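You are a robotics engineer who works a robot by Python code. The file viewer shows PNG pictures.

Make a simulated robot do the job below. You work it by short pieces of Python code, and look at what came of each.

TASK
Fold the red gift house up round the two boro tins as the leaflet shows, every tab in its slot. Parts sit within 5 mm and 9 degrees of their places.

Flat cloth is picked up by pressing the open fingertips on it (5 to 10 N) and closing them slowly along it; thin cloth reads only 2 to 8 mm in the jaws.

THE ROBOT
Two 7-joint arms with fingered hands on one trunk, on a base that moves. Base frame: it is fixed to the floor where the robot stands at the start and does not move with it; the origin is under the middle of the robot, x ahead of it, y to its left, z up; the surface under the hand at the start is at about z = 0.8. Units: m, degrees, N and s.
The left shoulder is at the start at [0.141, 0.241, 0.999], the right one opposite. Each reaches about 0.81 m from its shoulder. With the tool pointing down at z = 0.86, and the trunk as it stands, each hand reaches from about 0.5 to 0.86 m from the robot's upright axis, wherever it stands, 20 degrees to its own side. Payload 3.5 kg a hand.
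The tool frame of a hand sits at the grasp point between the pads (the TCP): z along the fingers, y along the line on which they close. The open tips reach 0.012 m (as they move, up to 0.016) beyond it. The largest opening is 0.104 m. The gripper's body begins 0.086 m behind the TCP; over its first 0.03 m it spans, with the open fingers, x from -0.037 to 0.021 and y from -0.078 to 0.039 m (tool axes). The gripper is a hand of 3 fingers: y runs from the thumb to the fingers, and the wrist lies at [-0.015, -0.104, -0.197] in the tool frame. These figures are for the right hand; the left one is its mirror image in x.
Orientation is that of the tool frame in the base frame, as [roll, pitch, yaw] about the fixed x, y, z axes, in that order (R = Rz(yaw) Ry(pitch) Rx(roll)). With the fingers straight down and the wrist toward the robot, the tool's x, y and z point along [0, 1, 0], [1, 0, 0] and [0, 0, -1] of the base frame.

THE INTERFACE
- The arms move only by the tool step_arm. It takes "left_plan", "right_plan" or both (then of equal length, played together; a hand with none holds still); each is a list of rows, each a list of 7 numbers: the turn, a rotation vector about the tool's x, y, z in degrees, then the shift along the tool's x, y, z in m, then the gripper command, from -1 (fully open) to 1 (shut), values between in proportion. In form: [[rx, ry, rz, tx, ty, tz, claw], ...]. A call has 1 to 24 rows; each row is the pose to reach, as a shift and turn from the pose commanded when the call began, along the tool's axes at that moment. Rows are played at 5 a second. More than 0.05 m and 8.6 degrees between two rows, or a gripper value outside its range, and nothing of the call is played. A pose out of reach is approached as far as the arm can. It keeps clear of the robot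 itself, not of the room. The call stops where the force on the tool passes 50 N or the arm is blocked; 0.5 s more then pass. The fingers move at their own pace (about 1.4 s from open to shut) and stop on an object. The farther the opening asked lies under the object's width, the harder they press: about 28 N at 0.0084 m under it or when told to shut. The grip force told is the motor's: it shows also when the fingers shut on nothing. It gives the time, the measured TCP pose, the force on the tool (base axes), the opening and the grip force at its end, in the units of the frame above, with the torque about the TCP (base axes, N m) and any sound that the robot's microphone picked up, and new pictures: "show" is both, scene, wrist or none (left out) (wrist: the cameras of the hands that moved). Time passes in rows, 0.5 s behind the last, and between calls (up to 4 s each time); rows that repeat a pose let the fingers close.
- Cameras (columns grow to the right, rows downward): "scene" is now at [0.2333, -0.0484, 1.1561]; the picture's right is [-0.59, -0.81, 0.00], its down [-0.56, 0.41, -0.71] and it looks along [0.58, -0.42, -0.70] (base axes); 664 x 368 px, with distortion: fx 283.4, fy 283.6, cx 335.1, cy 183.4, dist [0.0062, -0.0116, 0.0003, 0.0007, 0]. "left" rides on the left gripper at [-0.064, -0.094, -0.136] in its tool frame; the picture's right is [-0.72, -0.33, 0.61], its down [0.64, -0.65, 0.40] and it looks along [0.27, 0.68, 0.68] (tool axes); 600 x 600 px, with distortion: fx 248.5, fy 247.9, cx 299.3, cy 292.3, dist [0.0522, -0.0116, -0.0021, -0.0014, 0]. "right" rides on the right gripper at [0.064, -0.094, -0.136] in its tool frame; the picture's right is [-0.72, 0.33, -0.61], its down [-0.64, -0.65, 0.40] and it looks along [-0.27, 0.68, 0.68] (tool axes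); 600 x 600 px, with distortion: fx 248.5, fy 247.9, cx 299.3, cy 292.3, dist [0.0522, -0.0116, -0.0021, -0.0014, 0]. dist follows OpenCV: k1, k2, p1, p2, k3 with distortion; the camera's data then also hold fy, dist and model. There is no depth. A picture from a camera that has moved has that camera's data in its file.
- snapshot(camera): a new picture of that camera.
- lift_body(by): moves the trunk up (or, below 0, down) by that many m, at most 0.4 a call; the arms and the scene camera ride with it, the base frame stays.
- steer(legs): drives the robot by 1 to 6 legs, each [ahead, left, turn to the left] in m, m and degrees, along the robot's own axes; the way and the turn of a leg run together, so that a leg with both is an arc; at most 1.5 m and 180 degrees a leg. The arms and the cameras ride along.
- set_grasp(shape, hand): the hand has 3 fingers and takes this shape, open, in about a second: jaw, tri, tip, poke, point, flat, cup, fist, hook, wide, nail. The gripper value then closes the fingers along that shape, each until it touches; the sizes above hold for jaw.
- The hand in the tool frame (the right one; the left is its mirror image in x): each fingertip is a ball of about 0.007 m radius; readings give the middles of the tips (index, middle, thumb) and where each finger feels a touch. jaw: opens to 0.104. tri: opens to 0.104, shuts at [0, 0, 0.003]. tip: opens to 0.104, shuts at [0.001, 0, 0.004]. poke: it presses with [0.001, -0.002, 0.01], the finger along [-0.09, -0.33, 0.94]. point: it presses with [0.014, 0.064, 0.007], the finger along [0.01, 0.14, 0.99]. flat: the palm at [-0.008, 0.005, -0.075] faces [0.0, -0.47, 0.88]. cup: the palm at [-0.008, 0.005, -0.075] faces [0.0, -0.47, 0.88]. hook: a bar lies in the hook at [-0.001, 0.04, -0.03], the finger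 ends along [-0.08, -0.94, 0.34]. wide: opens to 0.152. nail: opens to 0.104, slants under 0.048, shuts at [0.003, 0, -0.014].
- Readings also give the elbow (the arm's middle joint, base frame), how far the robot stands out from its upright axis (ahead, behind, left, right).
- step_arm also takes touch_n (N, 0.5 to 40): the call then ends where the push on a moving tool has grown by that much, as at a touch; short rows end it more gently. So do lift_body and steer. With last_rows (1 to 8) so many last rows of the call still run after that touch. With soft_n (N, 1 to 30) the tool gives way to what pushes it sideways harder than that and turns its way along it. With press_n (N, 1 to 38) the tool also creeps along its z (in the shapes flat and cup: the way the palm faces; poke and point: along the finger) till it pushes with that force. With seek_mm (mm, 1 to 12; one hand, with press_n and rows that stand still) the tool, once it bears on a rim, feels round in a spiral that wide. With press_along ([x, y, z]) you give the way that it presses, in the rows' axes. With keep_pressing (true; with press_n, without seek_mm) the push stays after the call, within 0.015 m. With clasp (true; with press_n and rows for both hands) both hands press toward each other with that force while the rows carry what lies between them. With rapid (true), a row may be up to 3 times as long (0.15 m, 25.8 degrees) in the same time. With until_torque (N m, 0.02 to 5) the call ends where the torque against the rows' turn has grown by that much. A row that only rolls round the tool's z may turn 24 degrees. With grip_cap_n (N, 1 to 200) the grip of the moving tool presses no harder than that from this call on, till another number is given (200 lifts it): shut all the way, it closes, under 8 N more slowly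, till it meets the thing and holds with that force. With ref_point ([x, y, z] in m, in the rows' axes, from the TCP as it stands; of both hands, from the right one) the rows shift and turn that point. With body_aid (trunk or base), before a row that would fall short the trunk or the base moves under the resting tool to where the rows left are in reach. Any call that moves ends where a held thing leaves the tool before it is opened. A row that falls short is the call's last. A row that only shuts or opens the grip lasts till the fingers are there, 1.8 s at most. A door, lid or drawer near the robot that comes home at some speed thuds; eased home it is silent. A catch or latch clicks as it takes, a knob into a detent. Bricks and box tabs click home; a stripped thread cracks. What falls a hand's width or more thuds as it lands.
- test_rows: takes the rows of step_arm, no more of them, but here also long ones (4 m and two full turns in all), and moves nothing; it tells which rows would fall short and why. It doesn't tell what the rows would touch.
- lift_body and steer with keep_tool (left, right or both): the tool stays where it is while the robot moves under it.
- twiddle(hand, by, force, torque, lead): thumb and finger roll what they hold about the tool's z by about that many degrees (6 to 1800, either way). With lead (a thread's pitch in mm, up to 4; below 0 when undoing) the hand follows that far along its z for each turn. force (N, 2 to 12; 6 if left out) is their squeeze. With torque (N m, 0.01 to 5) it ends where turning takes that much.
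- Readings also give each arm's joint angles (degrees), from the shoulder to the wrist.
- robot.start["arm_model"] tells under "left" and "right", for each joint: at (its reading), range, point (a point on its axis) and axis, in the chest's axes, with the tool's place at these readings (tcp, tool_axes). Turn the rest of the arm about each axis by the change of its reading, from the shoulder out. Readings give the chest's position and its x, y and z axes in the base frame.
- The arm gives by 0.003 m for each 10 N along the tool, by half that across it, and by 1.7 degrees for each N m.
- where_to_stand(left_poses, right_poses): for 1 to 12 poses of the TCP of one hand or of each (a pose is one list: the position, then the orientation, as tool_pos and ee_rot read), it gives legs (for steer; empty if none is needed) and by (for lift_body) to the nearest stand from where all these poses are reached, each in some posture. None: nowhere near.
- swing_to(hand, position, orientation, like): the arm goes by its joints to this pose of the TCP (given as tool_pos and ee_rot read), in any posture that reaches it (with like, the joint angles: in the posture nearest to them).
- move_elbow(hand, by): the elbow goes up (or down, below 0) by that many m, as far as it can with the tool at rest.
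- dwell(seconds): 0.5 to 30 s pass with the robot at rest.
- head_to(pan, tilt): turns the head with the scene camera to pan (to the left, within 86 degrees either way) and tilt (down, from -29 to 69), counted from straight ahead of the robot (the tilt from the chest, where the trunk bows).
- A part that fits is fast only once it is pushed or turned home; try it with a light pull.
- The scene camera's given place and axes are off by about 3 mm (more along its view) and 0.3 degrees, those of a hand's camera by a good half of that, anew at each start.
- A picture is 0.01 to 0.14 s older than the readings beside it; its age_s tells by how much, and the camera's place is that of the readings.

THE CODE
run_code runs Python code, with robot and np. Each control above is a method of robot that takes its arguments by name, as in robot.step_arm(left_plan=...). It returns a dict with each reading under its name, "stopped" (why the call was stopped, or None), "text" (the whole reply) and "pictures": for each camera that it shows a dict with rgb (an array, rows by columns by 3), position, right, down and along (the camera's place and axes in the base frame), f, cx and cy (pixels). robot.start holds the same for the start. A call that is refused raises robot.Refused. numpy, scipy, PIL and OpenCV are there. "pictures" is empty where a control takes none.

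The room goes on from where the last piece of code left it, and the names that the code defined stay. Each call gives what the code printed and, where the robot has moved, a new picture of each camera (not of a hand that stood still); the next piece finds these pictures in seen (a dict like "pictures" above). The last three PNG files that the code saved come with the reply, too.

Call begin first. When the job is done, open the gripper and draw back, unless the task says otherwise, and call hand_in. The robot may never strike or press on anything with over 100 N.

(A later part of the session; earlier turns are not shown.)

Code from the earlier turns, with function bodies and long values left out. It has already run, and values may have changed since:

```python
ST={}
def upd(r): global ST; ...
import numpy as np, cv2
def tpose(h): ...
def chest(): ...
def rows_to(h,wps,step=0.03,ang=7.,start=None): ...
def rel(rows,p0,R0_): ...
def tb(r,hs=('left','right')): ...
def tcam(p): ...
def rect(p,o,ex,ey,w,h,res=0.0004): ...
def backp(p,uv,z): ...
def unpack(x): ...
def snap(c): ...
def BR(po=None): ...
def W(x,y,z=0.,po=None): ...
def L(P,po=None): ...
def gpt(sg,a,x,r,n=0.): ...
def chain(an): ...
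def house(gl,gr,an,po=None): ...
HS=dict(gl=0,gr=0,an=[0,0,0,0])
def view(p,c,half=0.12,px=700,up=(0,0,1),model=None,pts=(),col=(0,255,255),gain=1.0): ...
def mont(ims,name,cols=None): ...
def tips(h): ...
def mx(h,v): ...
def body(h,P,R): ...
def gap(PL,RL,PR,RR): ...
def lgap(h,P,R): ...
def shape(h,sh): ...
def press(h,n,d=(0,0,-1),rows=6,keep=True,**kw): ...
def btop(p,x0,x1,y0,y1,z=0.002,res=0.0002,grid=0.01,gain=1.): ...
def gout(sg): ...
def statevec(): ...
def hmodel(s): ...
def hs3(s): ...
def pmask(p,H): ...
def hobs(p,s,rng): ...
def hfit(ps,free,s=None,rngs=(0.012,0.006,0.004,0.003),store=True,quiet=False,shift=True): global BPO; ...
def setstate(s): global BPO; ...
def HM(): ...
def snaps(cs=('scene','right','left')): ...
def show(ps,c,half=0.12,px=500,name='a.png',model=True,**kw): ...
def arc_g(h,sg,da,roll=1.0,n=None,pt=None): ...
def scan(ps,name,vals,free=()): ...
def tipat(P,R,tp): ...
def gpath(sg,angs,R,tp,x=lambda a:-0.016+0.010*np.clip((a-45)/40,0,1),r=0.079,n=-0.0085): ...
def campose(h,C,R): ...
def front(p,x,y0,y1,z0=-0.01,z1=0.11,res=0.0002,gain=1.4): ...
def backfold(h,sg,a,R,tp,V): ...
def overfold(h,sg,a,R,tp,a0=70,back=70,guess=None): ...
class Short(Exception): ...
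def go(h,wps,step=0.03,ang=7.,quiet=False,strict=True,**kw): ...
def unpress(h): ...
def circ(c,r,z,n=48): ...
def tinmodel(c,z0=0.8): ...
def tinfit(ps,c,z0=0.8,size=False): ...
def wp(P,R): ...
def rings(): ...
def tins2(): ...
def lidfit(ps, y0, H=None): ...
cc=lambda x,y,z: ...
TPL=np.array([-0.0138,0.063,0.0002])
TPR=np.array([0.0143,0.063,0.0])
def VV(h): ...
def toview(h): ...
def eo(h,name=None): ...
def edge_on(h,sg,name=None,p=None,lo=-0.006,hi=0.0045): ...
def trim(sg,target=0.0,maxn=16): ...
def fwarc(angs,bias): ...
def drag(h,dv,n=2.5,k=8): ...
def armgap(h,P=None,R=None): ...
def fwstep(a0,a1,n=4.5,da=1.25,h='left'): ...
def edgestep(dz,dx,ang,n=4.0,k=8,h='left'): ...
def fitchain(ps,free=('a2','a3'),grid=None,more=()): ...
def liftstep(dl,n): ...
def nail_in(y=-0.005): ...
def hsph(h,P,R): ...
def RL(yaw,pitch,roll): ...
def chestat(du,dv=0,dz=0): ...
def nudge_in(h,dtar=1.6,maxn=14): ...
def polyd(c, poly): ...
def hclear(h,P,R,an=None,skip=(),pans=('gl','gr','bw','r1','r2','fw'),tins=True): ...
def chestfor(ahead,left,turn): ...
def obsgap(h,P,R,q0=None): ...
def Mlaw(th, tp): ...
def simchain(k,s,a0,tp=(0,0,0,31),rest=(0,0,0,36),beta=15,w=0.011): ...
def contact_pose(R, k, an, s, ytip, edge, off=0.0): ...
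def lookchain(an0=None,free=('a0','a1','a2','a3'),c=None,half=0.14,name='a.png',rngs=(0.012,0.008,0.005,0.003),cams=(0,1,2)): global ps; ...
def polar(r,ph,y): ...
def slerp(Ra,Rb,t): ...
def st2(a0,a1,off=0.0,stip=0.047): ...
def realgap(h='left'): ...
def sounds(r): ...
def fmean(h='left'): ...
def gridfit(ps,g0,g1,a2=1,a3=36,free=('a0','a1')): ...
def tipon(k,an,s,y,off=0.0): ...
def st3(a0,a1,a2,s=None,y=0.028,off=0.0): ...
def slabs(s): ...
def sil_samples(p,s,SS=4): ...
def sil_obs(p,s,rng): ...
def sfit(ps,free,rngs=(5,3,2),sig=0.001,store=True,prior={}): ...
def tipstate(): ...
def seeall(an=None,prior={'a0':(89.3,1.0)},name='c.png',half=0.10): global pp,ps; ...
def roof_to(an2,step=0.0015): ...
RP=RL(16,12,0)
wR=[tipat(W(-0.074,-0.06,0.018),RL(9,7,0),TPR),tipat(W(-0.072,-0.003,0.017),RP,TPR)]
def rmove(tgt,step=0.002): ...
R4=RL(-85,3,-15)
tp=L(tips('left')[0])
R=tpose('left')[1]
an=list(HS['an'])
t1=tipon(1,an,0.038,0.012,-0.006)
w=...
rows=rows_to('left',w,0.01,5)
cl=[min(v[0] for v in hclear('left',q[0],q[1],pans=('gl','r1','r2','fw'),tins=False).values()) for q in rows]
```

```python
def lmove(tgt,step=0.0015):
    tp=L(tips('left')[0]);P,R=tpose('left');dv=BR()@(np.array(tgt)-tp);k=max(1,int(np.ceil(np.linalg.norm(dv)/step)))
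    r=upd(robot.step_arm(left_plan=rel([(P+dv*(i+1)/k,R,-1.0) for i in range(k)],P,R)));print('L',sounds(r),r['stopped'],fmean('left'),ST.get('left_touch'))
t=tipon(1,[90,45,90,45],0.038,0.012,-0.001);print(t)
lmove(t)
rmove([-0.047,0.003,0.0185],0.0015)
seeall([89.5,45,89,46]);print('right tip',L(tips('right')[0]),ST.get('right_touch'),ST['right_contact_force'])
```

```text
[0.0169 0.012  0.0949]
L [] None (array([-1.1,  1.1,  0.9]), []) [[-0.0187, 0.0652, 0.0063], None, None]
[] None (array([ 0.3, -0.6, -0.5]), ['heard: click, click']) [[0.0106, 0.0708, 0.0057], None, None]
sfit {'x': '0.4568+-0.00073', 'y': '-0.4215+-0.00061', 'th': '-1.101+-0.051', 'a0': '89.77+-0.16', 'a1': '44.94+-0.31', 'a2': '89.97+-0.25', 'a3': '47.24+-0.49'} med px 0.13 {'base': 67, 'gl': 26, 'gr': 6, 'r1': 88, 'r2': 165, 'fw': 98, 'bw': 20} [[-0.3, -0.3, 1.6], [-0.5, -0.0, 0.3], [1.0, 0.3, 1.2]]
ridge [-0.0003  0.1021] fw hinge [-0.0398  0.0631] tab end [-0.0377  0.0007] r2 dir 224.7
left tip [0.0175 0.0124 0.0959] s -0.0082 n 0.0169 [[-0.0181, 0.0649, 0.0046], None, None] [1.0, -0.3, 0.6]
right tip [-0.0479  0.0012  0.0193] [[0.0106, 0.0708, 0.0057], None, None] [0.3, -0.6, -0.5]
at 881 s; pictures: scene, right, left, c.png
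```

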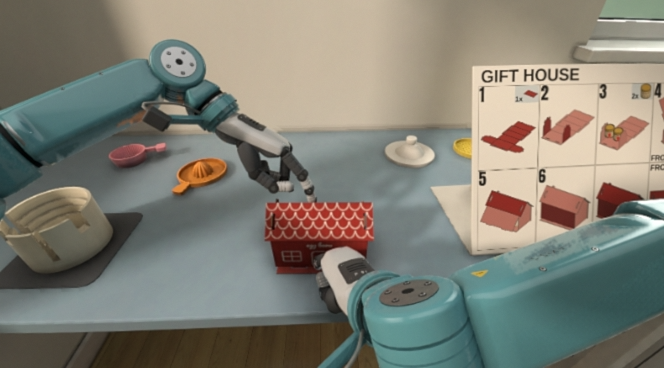

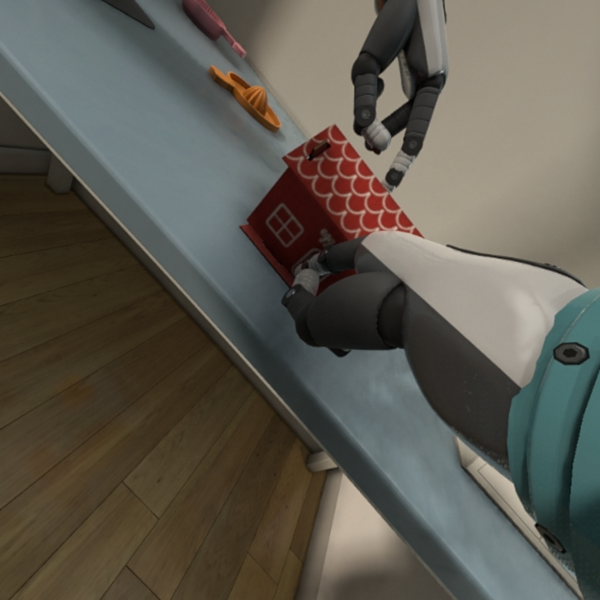

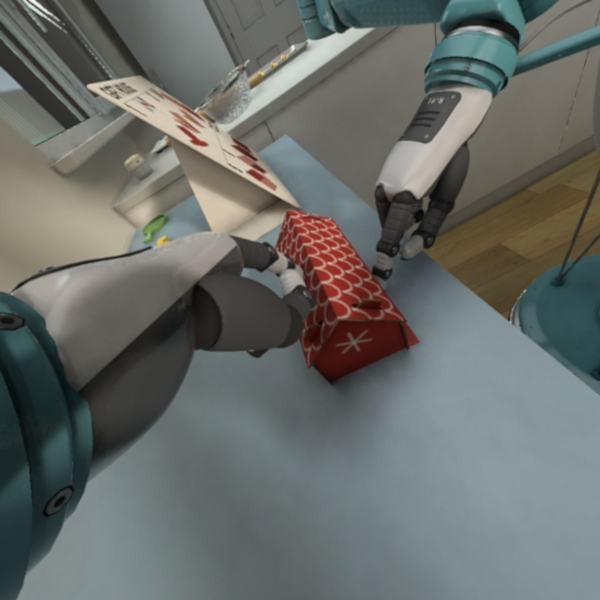

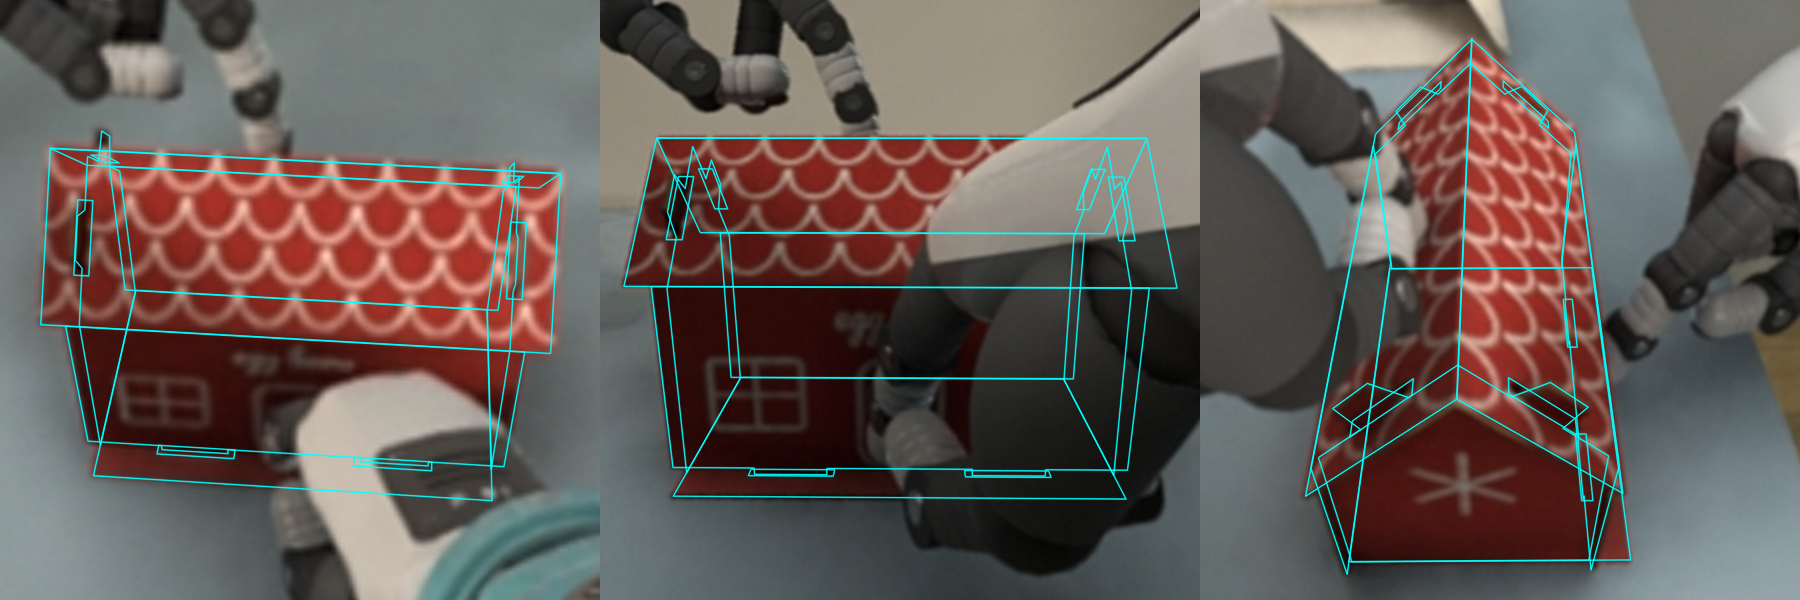

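```python
tp=L(tips('right')[0]);rmove([tp[0]-0.012,tp[1],tp[2]+0.001],0.002)
seeall(prior={})
tp=L(tips('left')[0]);lmove([tp[0]+0.010,tp[1],tp[2]+0.012],0.003)
r=upd(robot.dwell(seconds=3));print(sounds(r))
seeall(prior={})
```

```text
[] None (array([0.7, 0.8, 0. ]), []) None
sfit {'x': '0.4556+-0.00073', 'y': '-0.4213+-0.00064', 'th': '-1.011+-0.051', 'a0': '89.86+-0.15', 'a1': '45+-0.29', 'a2': '90.15+-0.24', 'a3': '46.52+-0.51'} med px 0.13 {'base': 65, 'gl': 25, 'gr': 6, 'r1': 91, 'r2': 162, 'fw': 107, 'bw': 20} [[-1.0, -0.0, 1.4], [0.4, -0.4, 0.5], [0.4, 0.5, 0.8]]
ridge [-0.0005  0.102 ] fw hinge [-0.0397  0.0628] tab end [-0.0381  0.0003] r2 dir 225.0
left tip [0.019  0.0134 0.0942] s -0.0082 n 0.0193 None [0.4, 0.5, 1.2]
L [] None (array([-0.5,  0.2, -0.5]), []) None
[]
sfit {'x': '0.4555+-0.00072', 'y': '-0.4213+-0.00062', 'th': '-1.107+-0.05', 'a0': '89.65+-0.15', 'a1': '45.2+-0.28', 'a2': '89.79+-0.22', 'a3': '47.16+-0.51'} med px 0.14 {'base': 59, 'gl': 26, 'gr': 3, 'r1': 103, 'r2': 162, 'fw': 106, 'bw': 26} [[-0.9, 0.0, 1.4], [0.3, -0.4, 0.5], [0.4, 0.4, 1.2]]
ridge [-0.0003  0.102 ] fw hinge [-0.0398  0.0631] tab end [-0.0378  0.0006] r2 dir 224.6
left tip [0.0281 0.0123 0.1047] s -0.0221 n 0.0180 None [-0.8, 0.3, 0.0]
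at 889 s; pictures: scene, right, left, c.png
```

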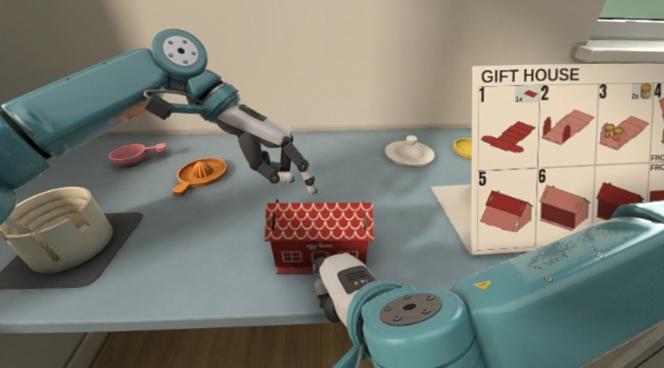

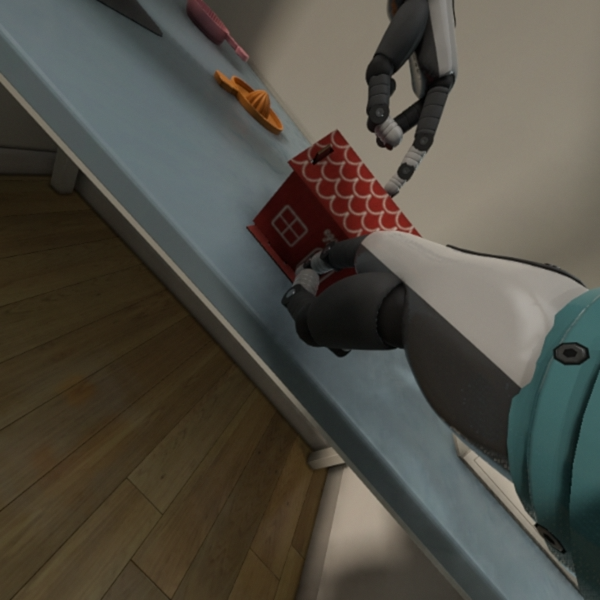

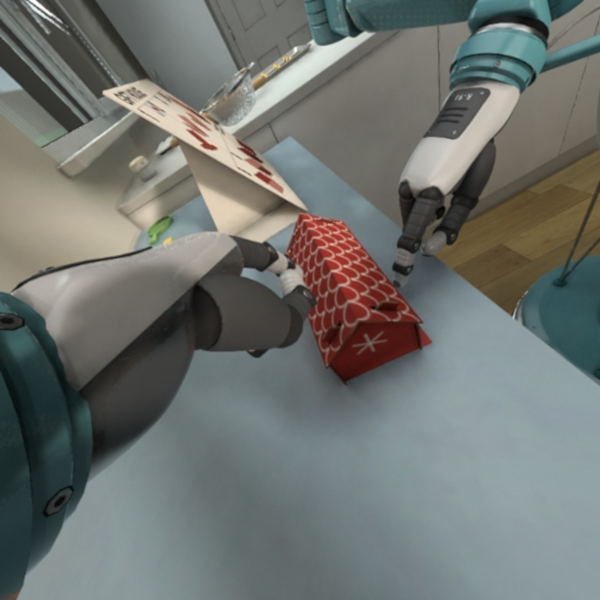

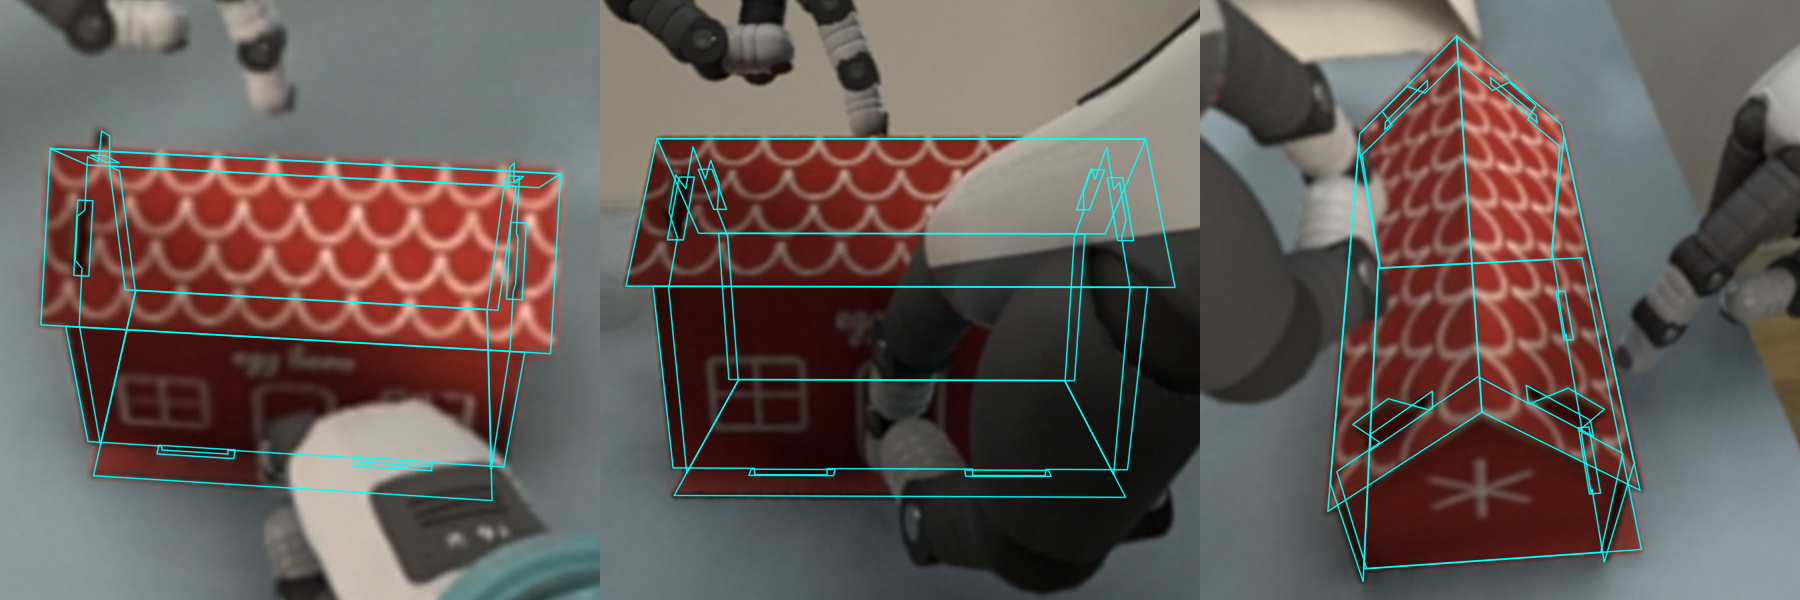

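```python
wR=[tipat(W(-0.072,0.0,0.022),RP,TPR),tipat(W(-0.074,-0.06,0.024),RL(9,7,0),TPR),tipat(W(-0.068,-0.118,0.024),RL(8,6,0),TPR)]
go('right',wR,step=0.02,ang=4,quiet=True)
R5=RL(-80,-5,-10)
w=[tipat(W(0.05,0.012,0.13),tpose('left')[1],TPL),tipat(W(0.095,-0.02,0.135),R5,TPL)]
print(lgap('left',*w[-1]),hclear('left',*w[-1],tins=False))
go('left',w,step=0.02,quiet=True);upd(robot.dwell(seconds=0.5))
ps=snaps()
mont([view(ps[1],W(-0.02,-0.01,0.05),half=0.10,px=900,gain=2.2),view(ps[2],W(0.0,0.0,0.07),half=0.10,px=900,gain=1.4)],'a.png')
mont([view(ps[0],W(-0.01,0,0.05),half=0.11,px=800,gain=1.3)],'b.png')
```

```text
0.233 {'gl': (97, 9), 'gr': (91, 0), 'bw': (84, 0), 'r1': (83, 0), 'r2': (93, 0), 'fw': (145, 0), 'tab': (128, 0)}
at 892 s; pictures: scene, right, left, a.png, b.png
```

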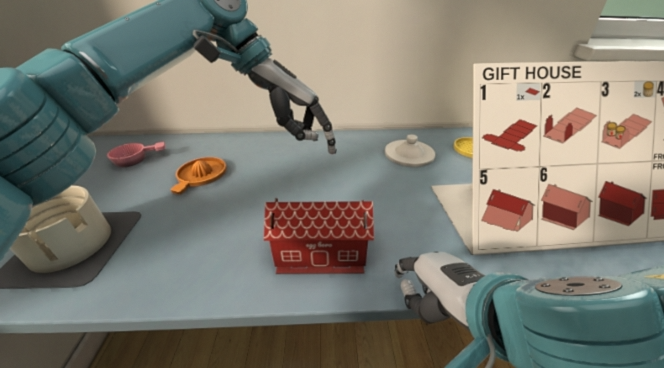

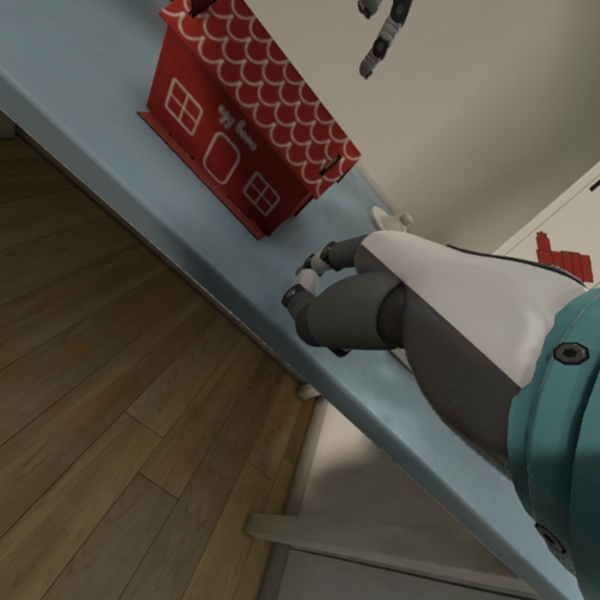

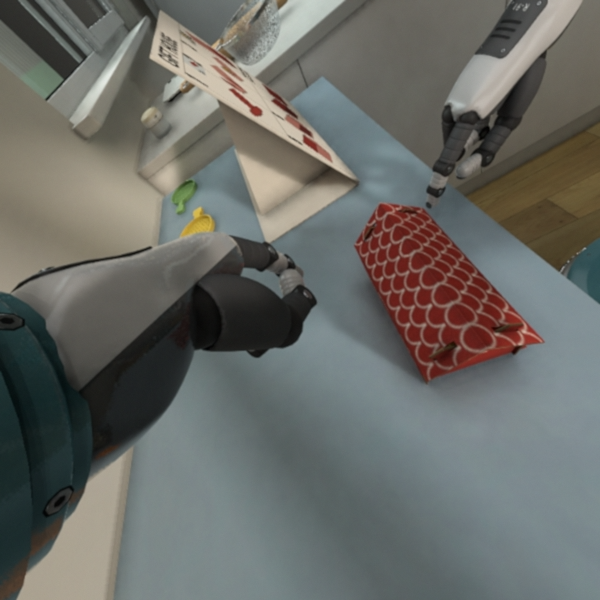

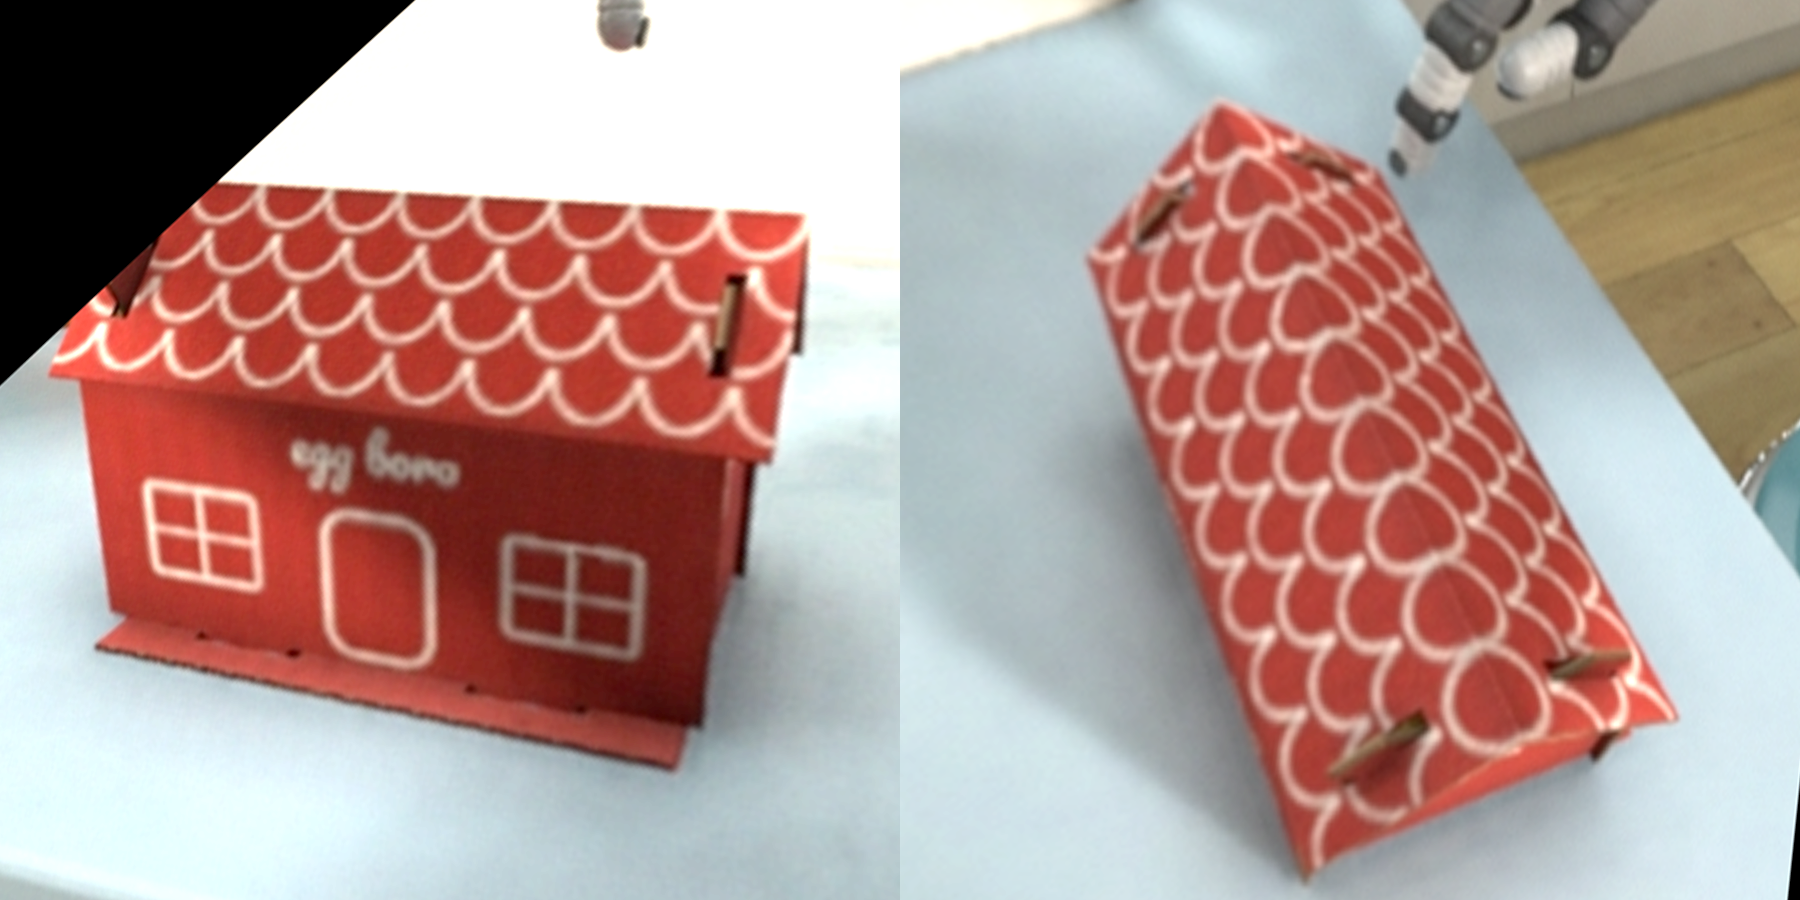

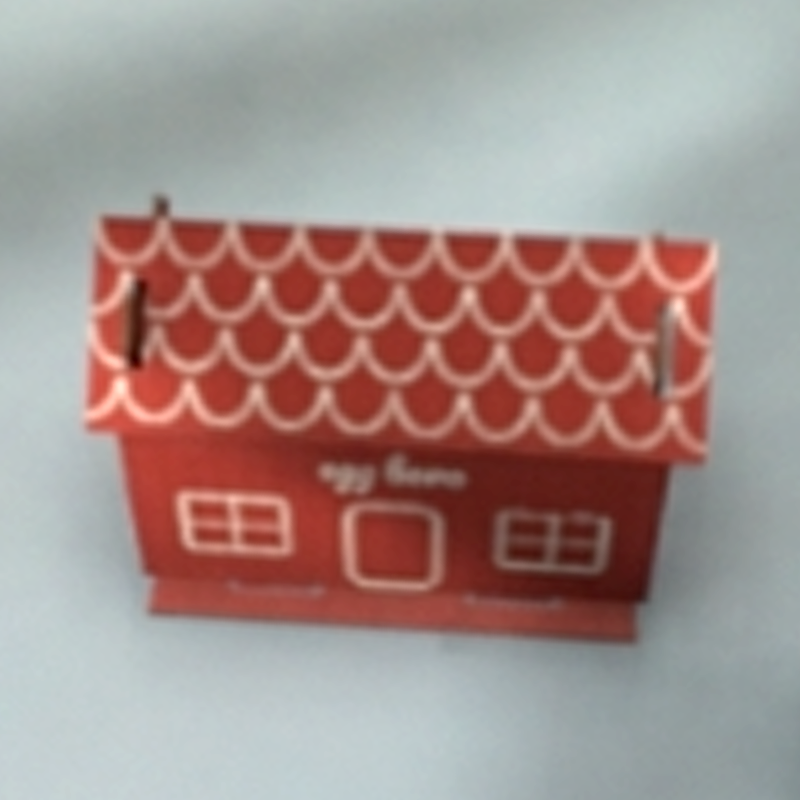

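```python
P,R=tpose('right');R6=RL(8,0,0)
w=[(P+[0.0,-0.005,0.05],slerp(R,R6,0.6)),(np.array([0.35,-0.57,0.97]),R6)]
print([lgap('right',*x) for x in w],[hclear('right',*x,tins=False) for x in w]);go('right',w,quiet=True)
P,R=tpose('left');R7=RL(-25,0,0)
w=[(P+[0,0.03,0.04],R),(np.array([0.47,-0.22,0.99]),R7)]
go('left',w,quiet=True);print(realgap())
shape('left','jaw');shape('right','jaw')
r=upd(robot.dwell(seconds=30));print(sounds(r));tb(r,['left','right'])
ps=snaps();pp=sfit(ps,['x','y','th','a0','a1','a2','a3'])
show(pp,W(-0.01,0,0.05),half=0.11,px=600,name='c.png',model=False)
p0=robot.start['pictures']['scene']
try:
    p0t=tcam(p0)
except Exception as ex:
    print(ex);p0t=None
if p0t is not None:
    ims=[]
    for p in(p0t,ps[0]):
        ims.append(rect(p,np.array([0.90,0.12,0.80]),np.array([0,-1.,0]),np.array([-1.,0,0]),1.0,0.6,0.001))
    mont(ims,'a.png',cols=1)
```

```text
[0.159, 0.176] [{'gl': (184, 0), 'gr': (55, 0), 'bw': (110, 0), 'r1': (77, 1), 'r2': (43, 0), 'fw': (50, 0), 'tab': (63, 0)}, {'gl': (204, 0), 'gr': (94, 0), 'bw': (138, 0), 'r1': (85, 0), 'r2': (85, 0), 'fw': (113, 0), 'tab': (163, 0)}]
({'pot': 0.187, 'juicer': 0.198, 'handle': 0.215}, array([0.218, 0.042, 1.083]))
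[]
t 929.3 stopped: None
  left p [ 0.4704 -0.2185  0.9916] z [ 0.  0. -1.] y [ 0.9  -0.44  0.  ] F [-0.6 -0.6  0. ] w 0.0983 g 0.0 J [145.5, 65.0, -95.3, 109.3, 95.2, -77.7, 29.4]
  right p [ 0.3492 -0.5687  0.9695] z [ 0. -0. -1.] y [0.99 0.12 0.  ] F [0.5 1.1 0.3] w 0.1026 g 0.0 J [134.4, 36.5, -79.3, 123.5, 84.6, -88.9, 72.9]
sfit {'x': '0.4562+-0.00061', 'y': '-0.4219+-0.00074', 'th': '-0.8376+-0.035', 'a0': '89.62+-0.094', 'a1': '45.25+-0.18', 'a2': '90.08+-0.25', 'a3': '46.35+-0.39'} med px 0.15 {'base': 181, 'gr': 19, 'r1': 152, 'r2': 106, 'fw': 113, 'gl': 35, 'bw': 52} [[-0.0, -0.5, 1.0], [0.3, 1.2, -1.6], [-0.3, -0.3, -0.1]]
ridge [-0.0002  0.102 ] fw hinge [-0.0395  0.0628] tab end [-0.0381  0.0003] r2 dir 225.0
at 929 s; pictures: scene, right, left, c.png, a.png
```

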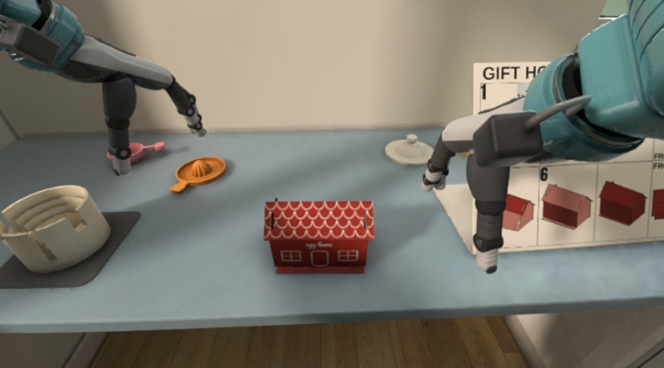

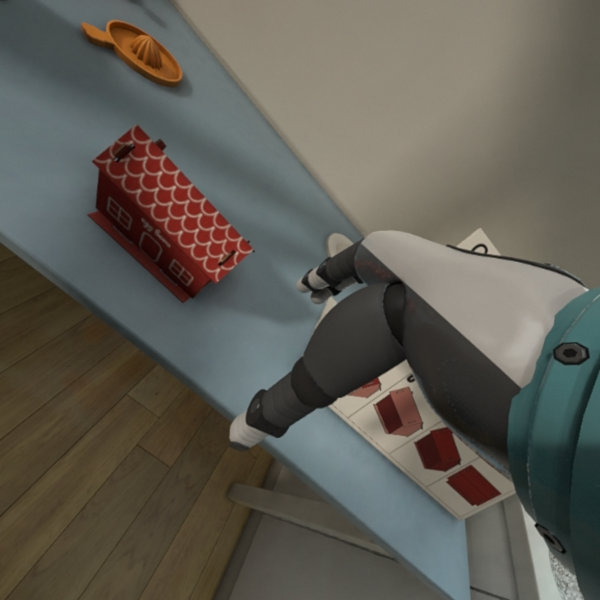

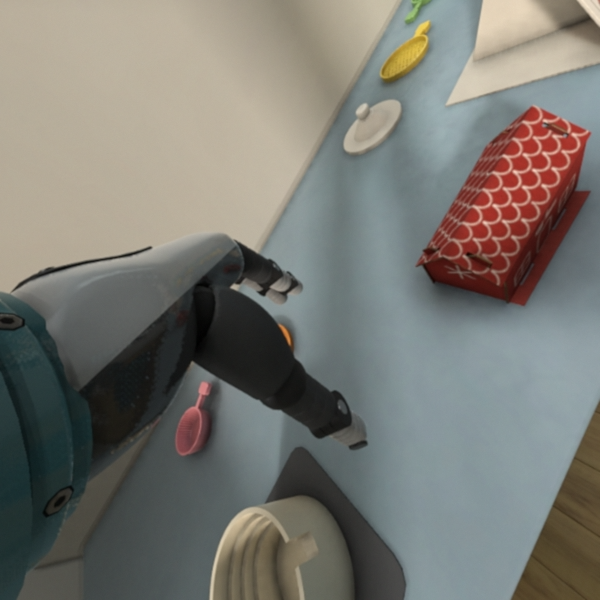

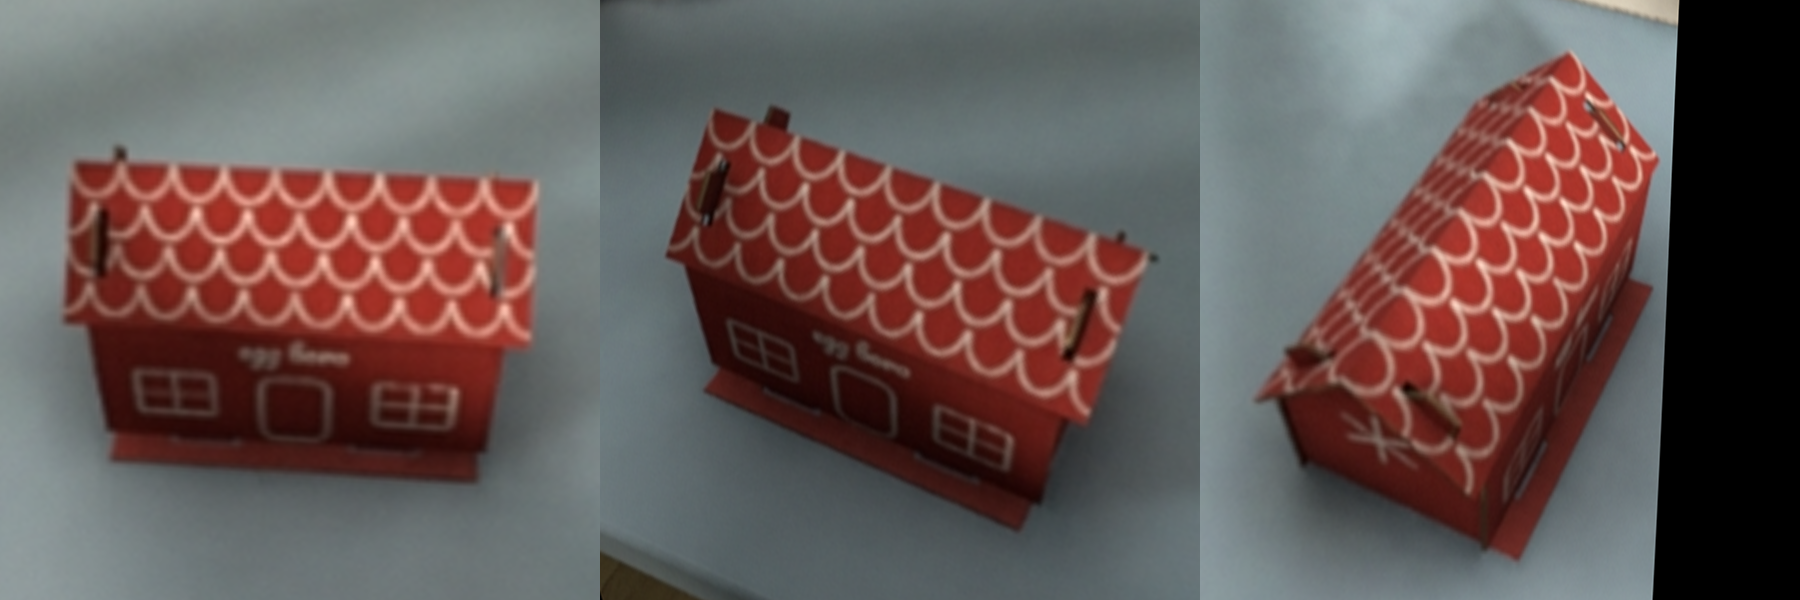

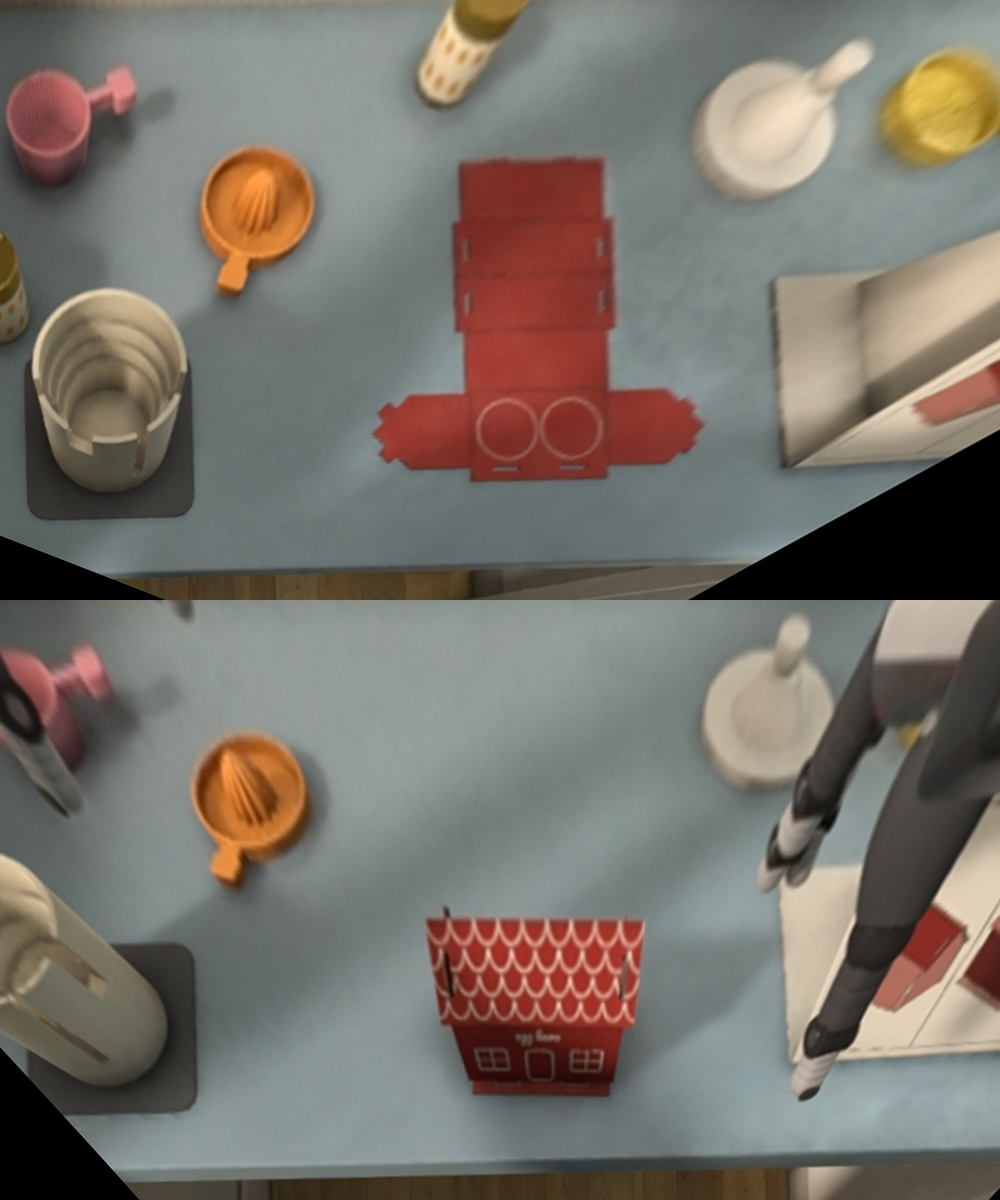

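Request:
hand_in()

```text
Handed in.
```

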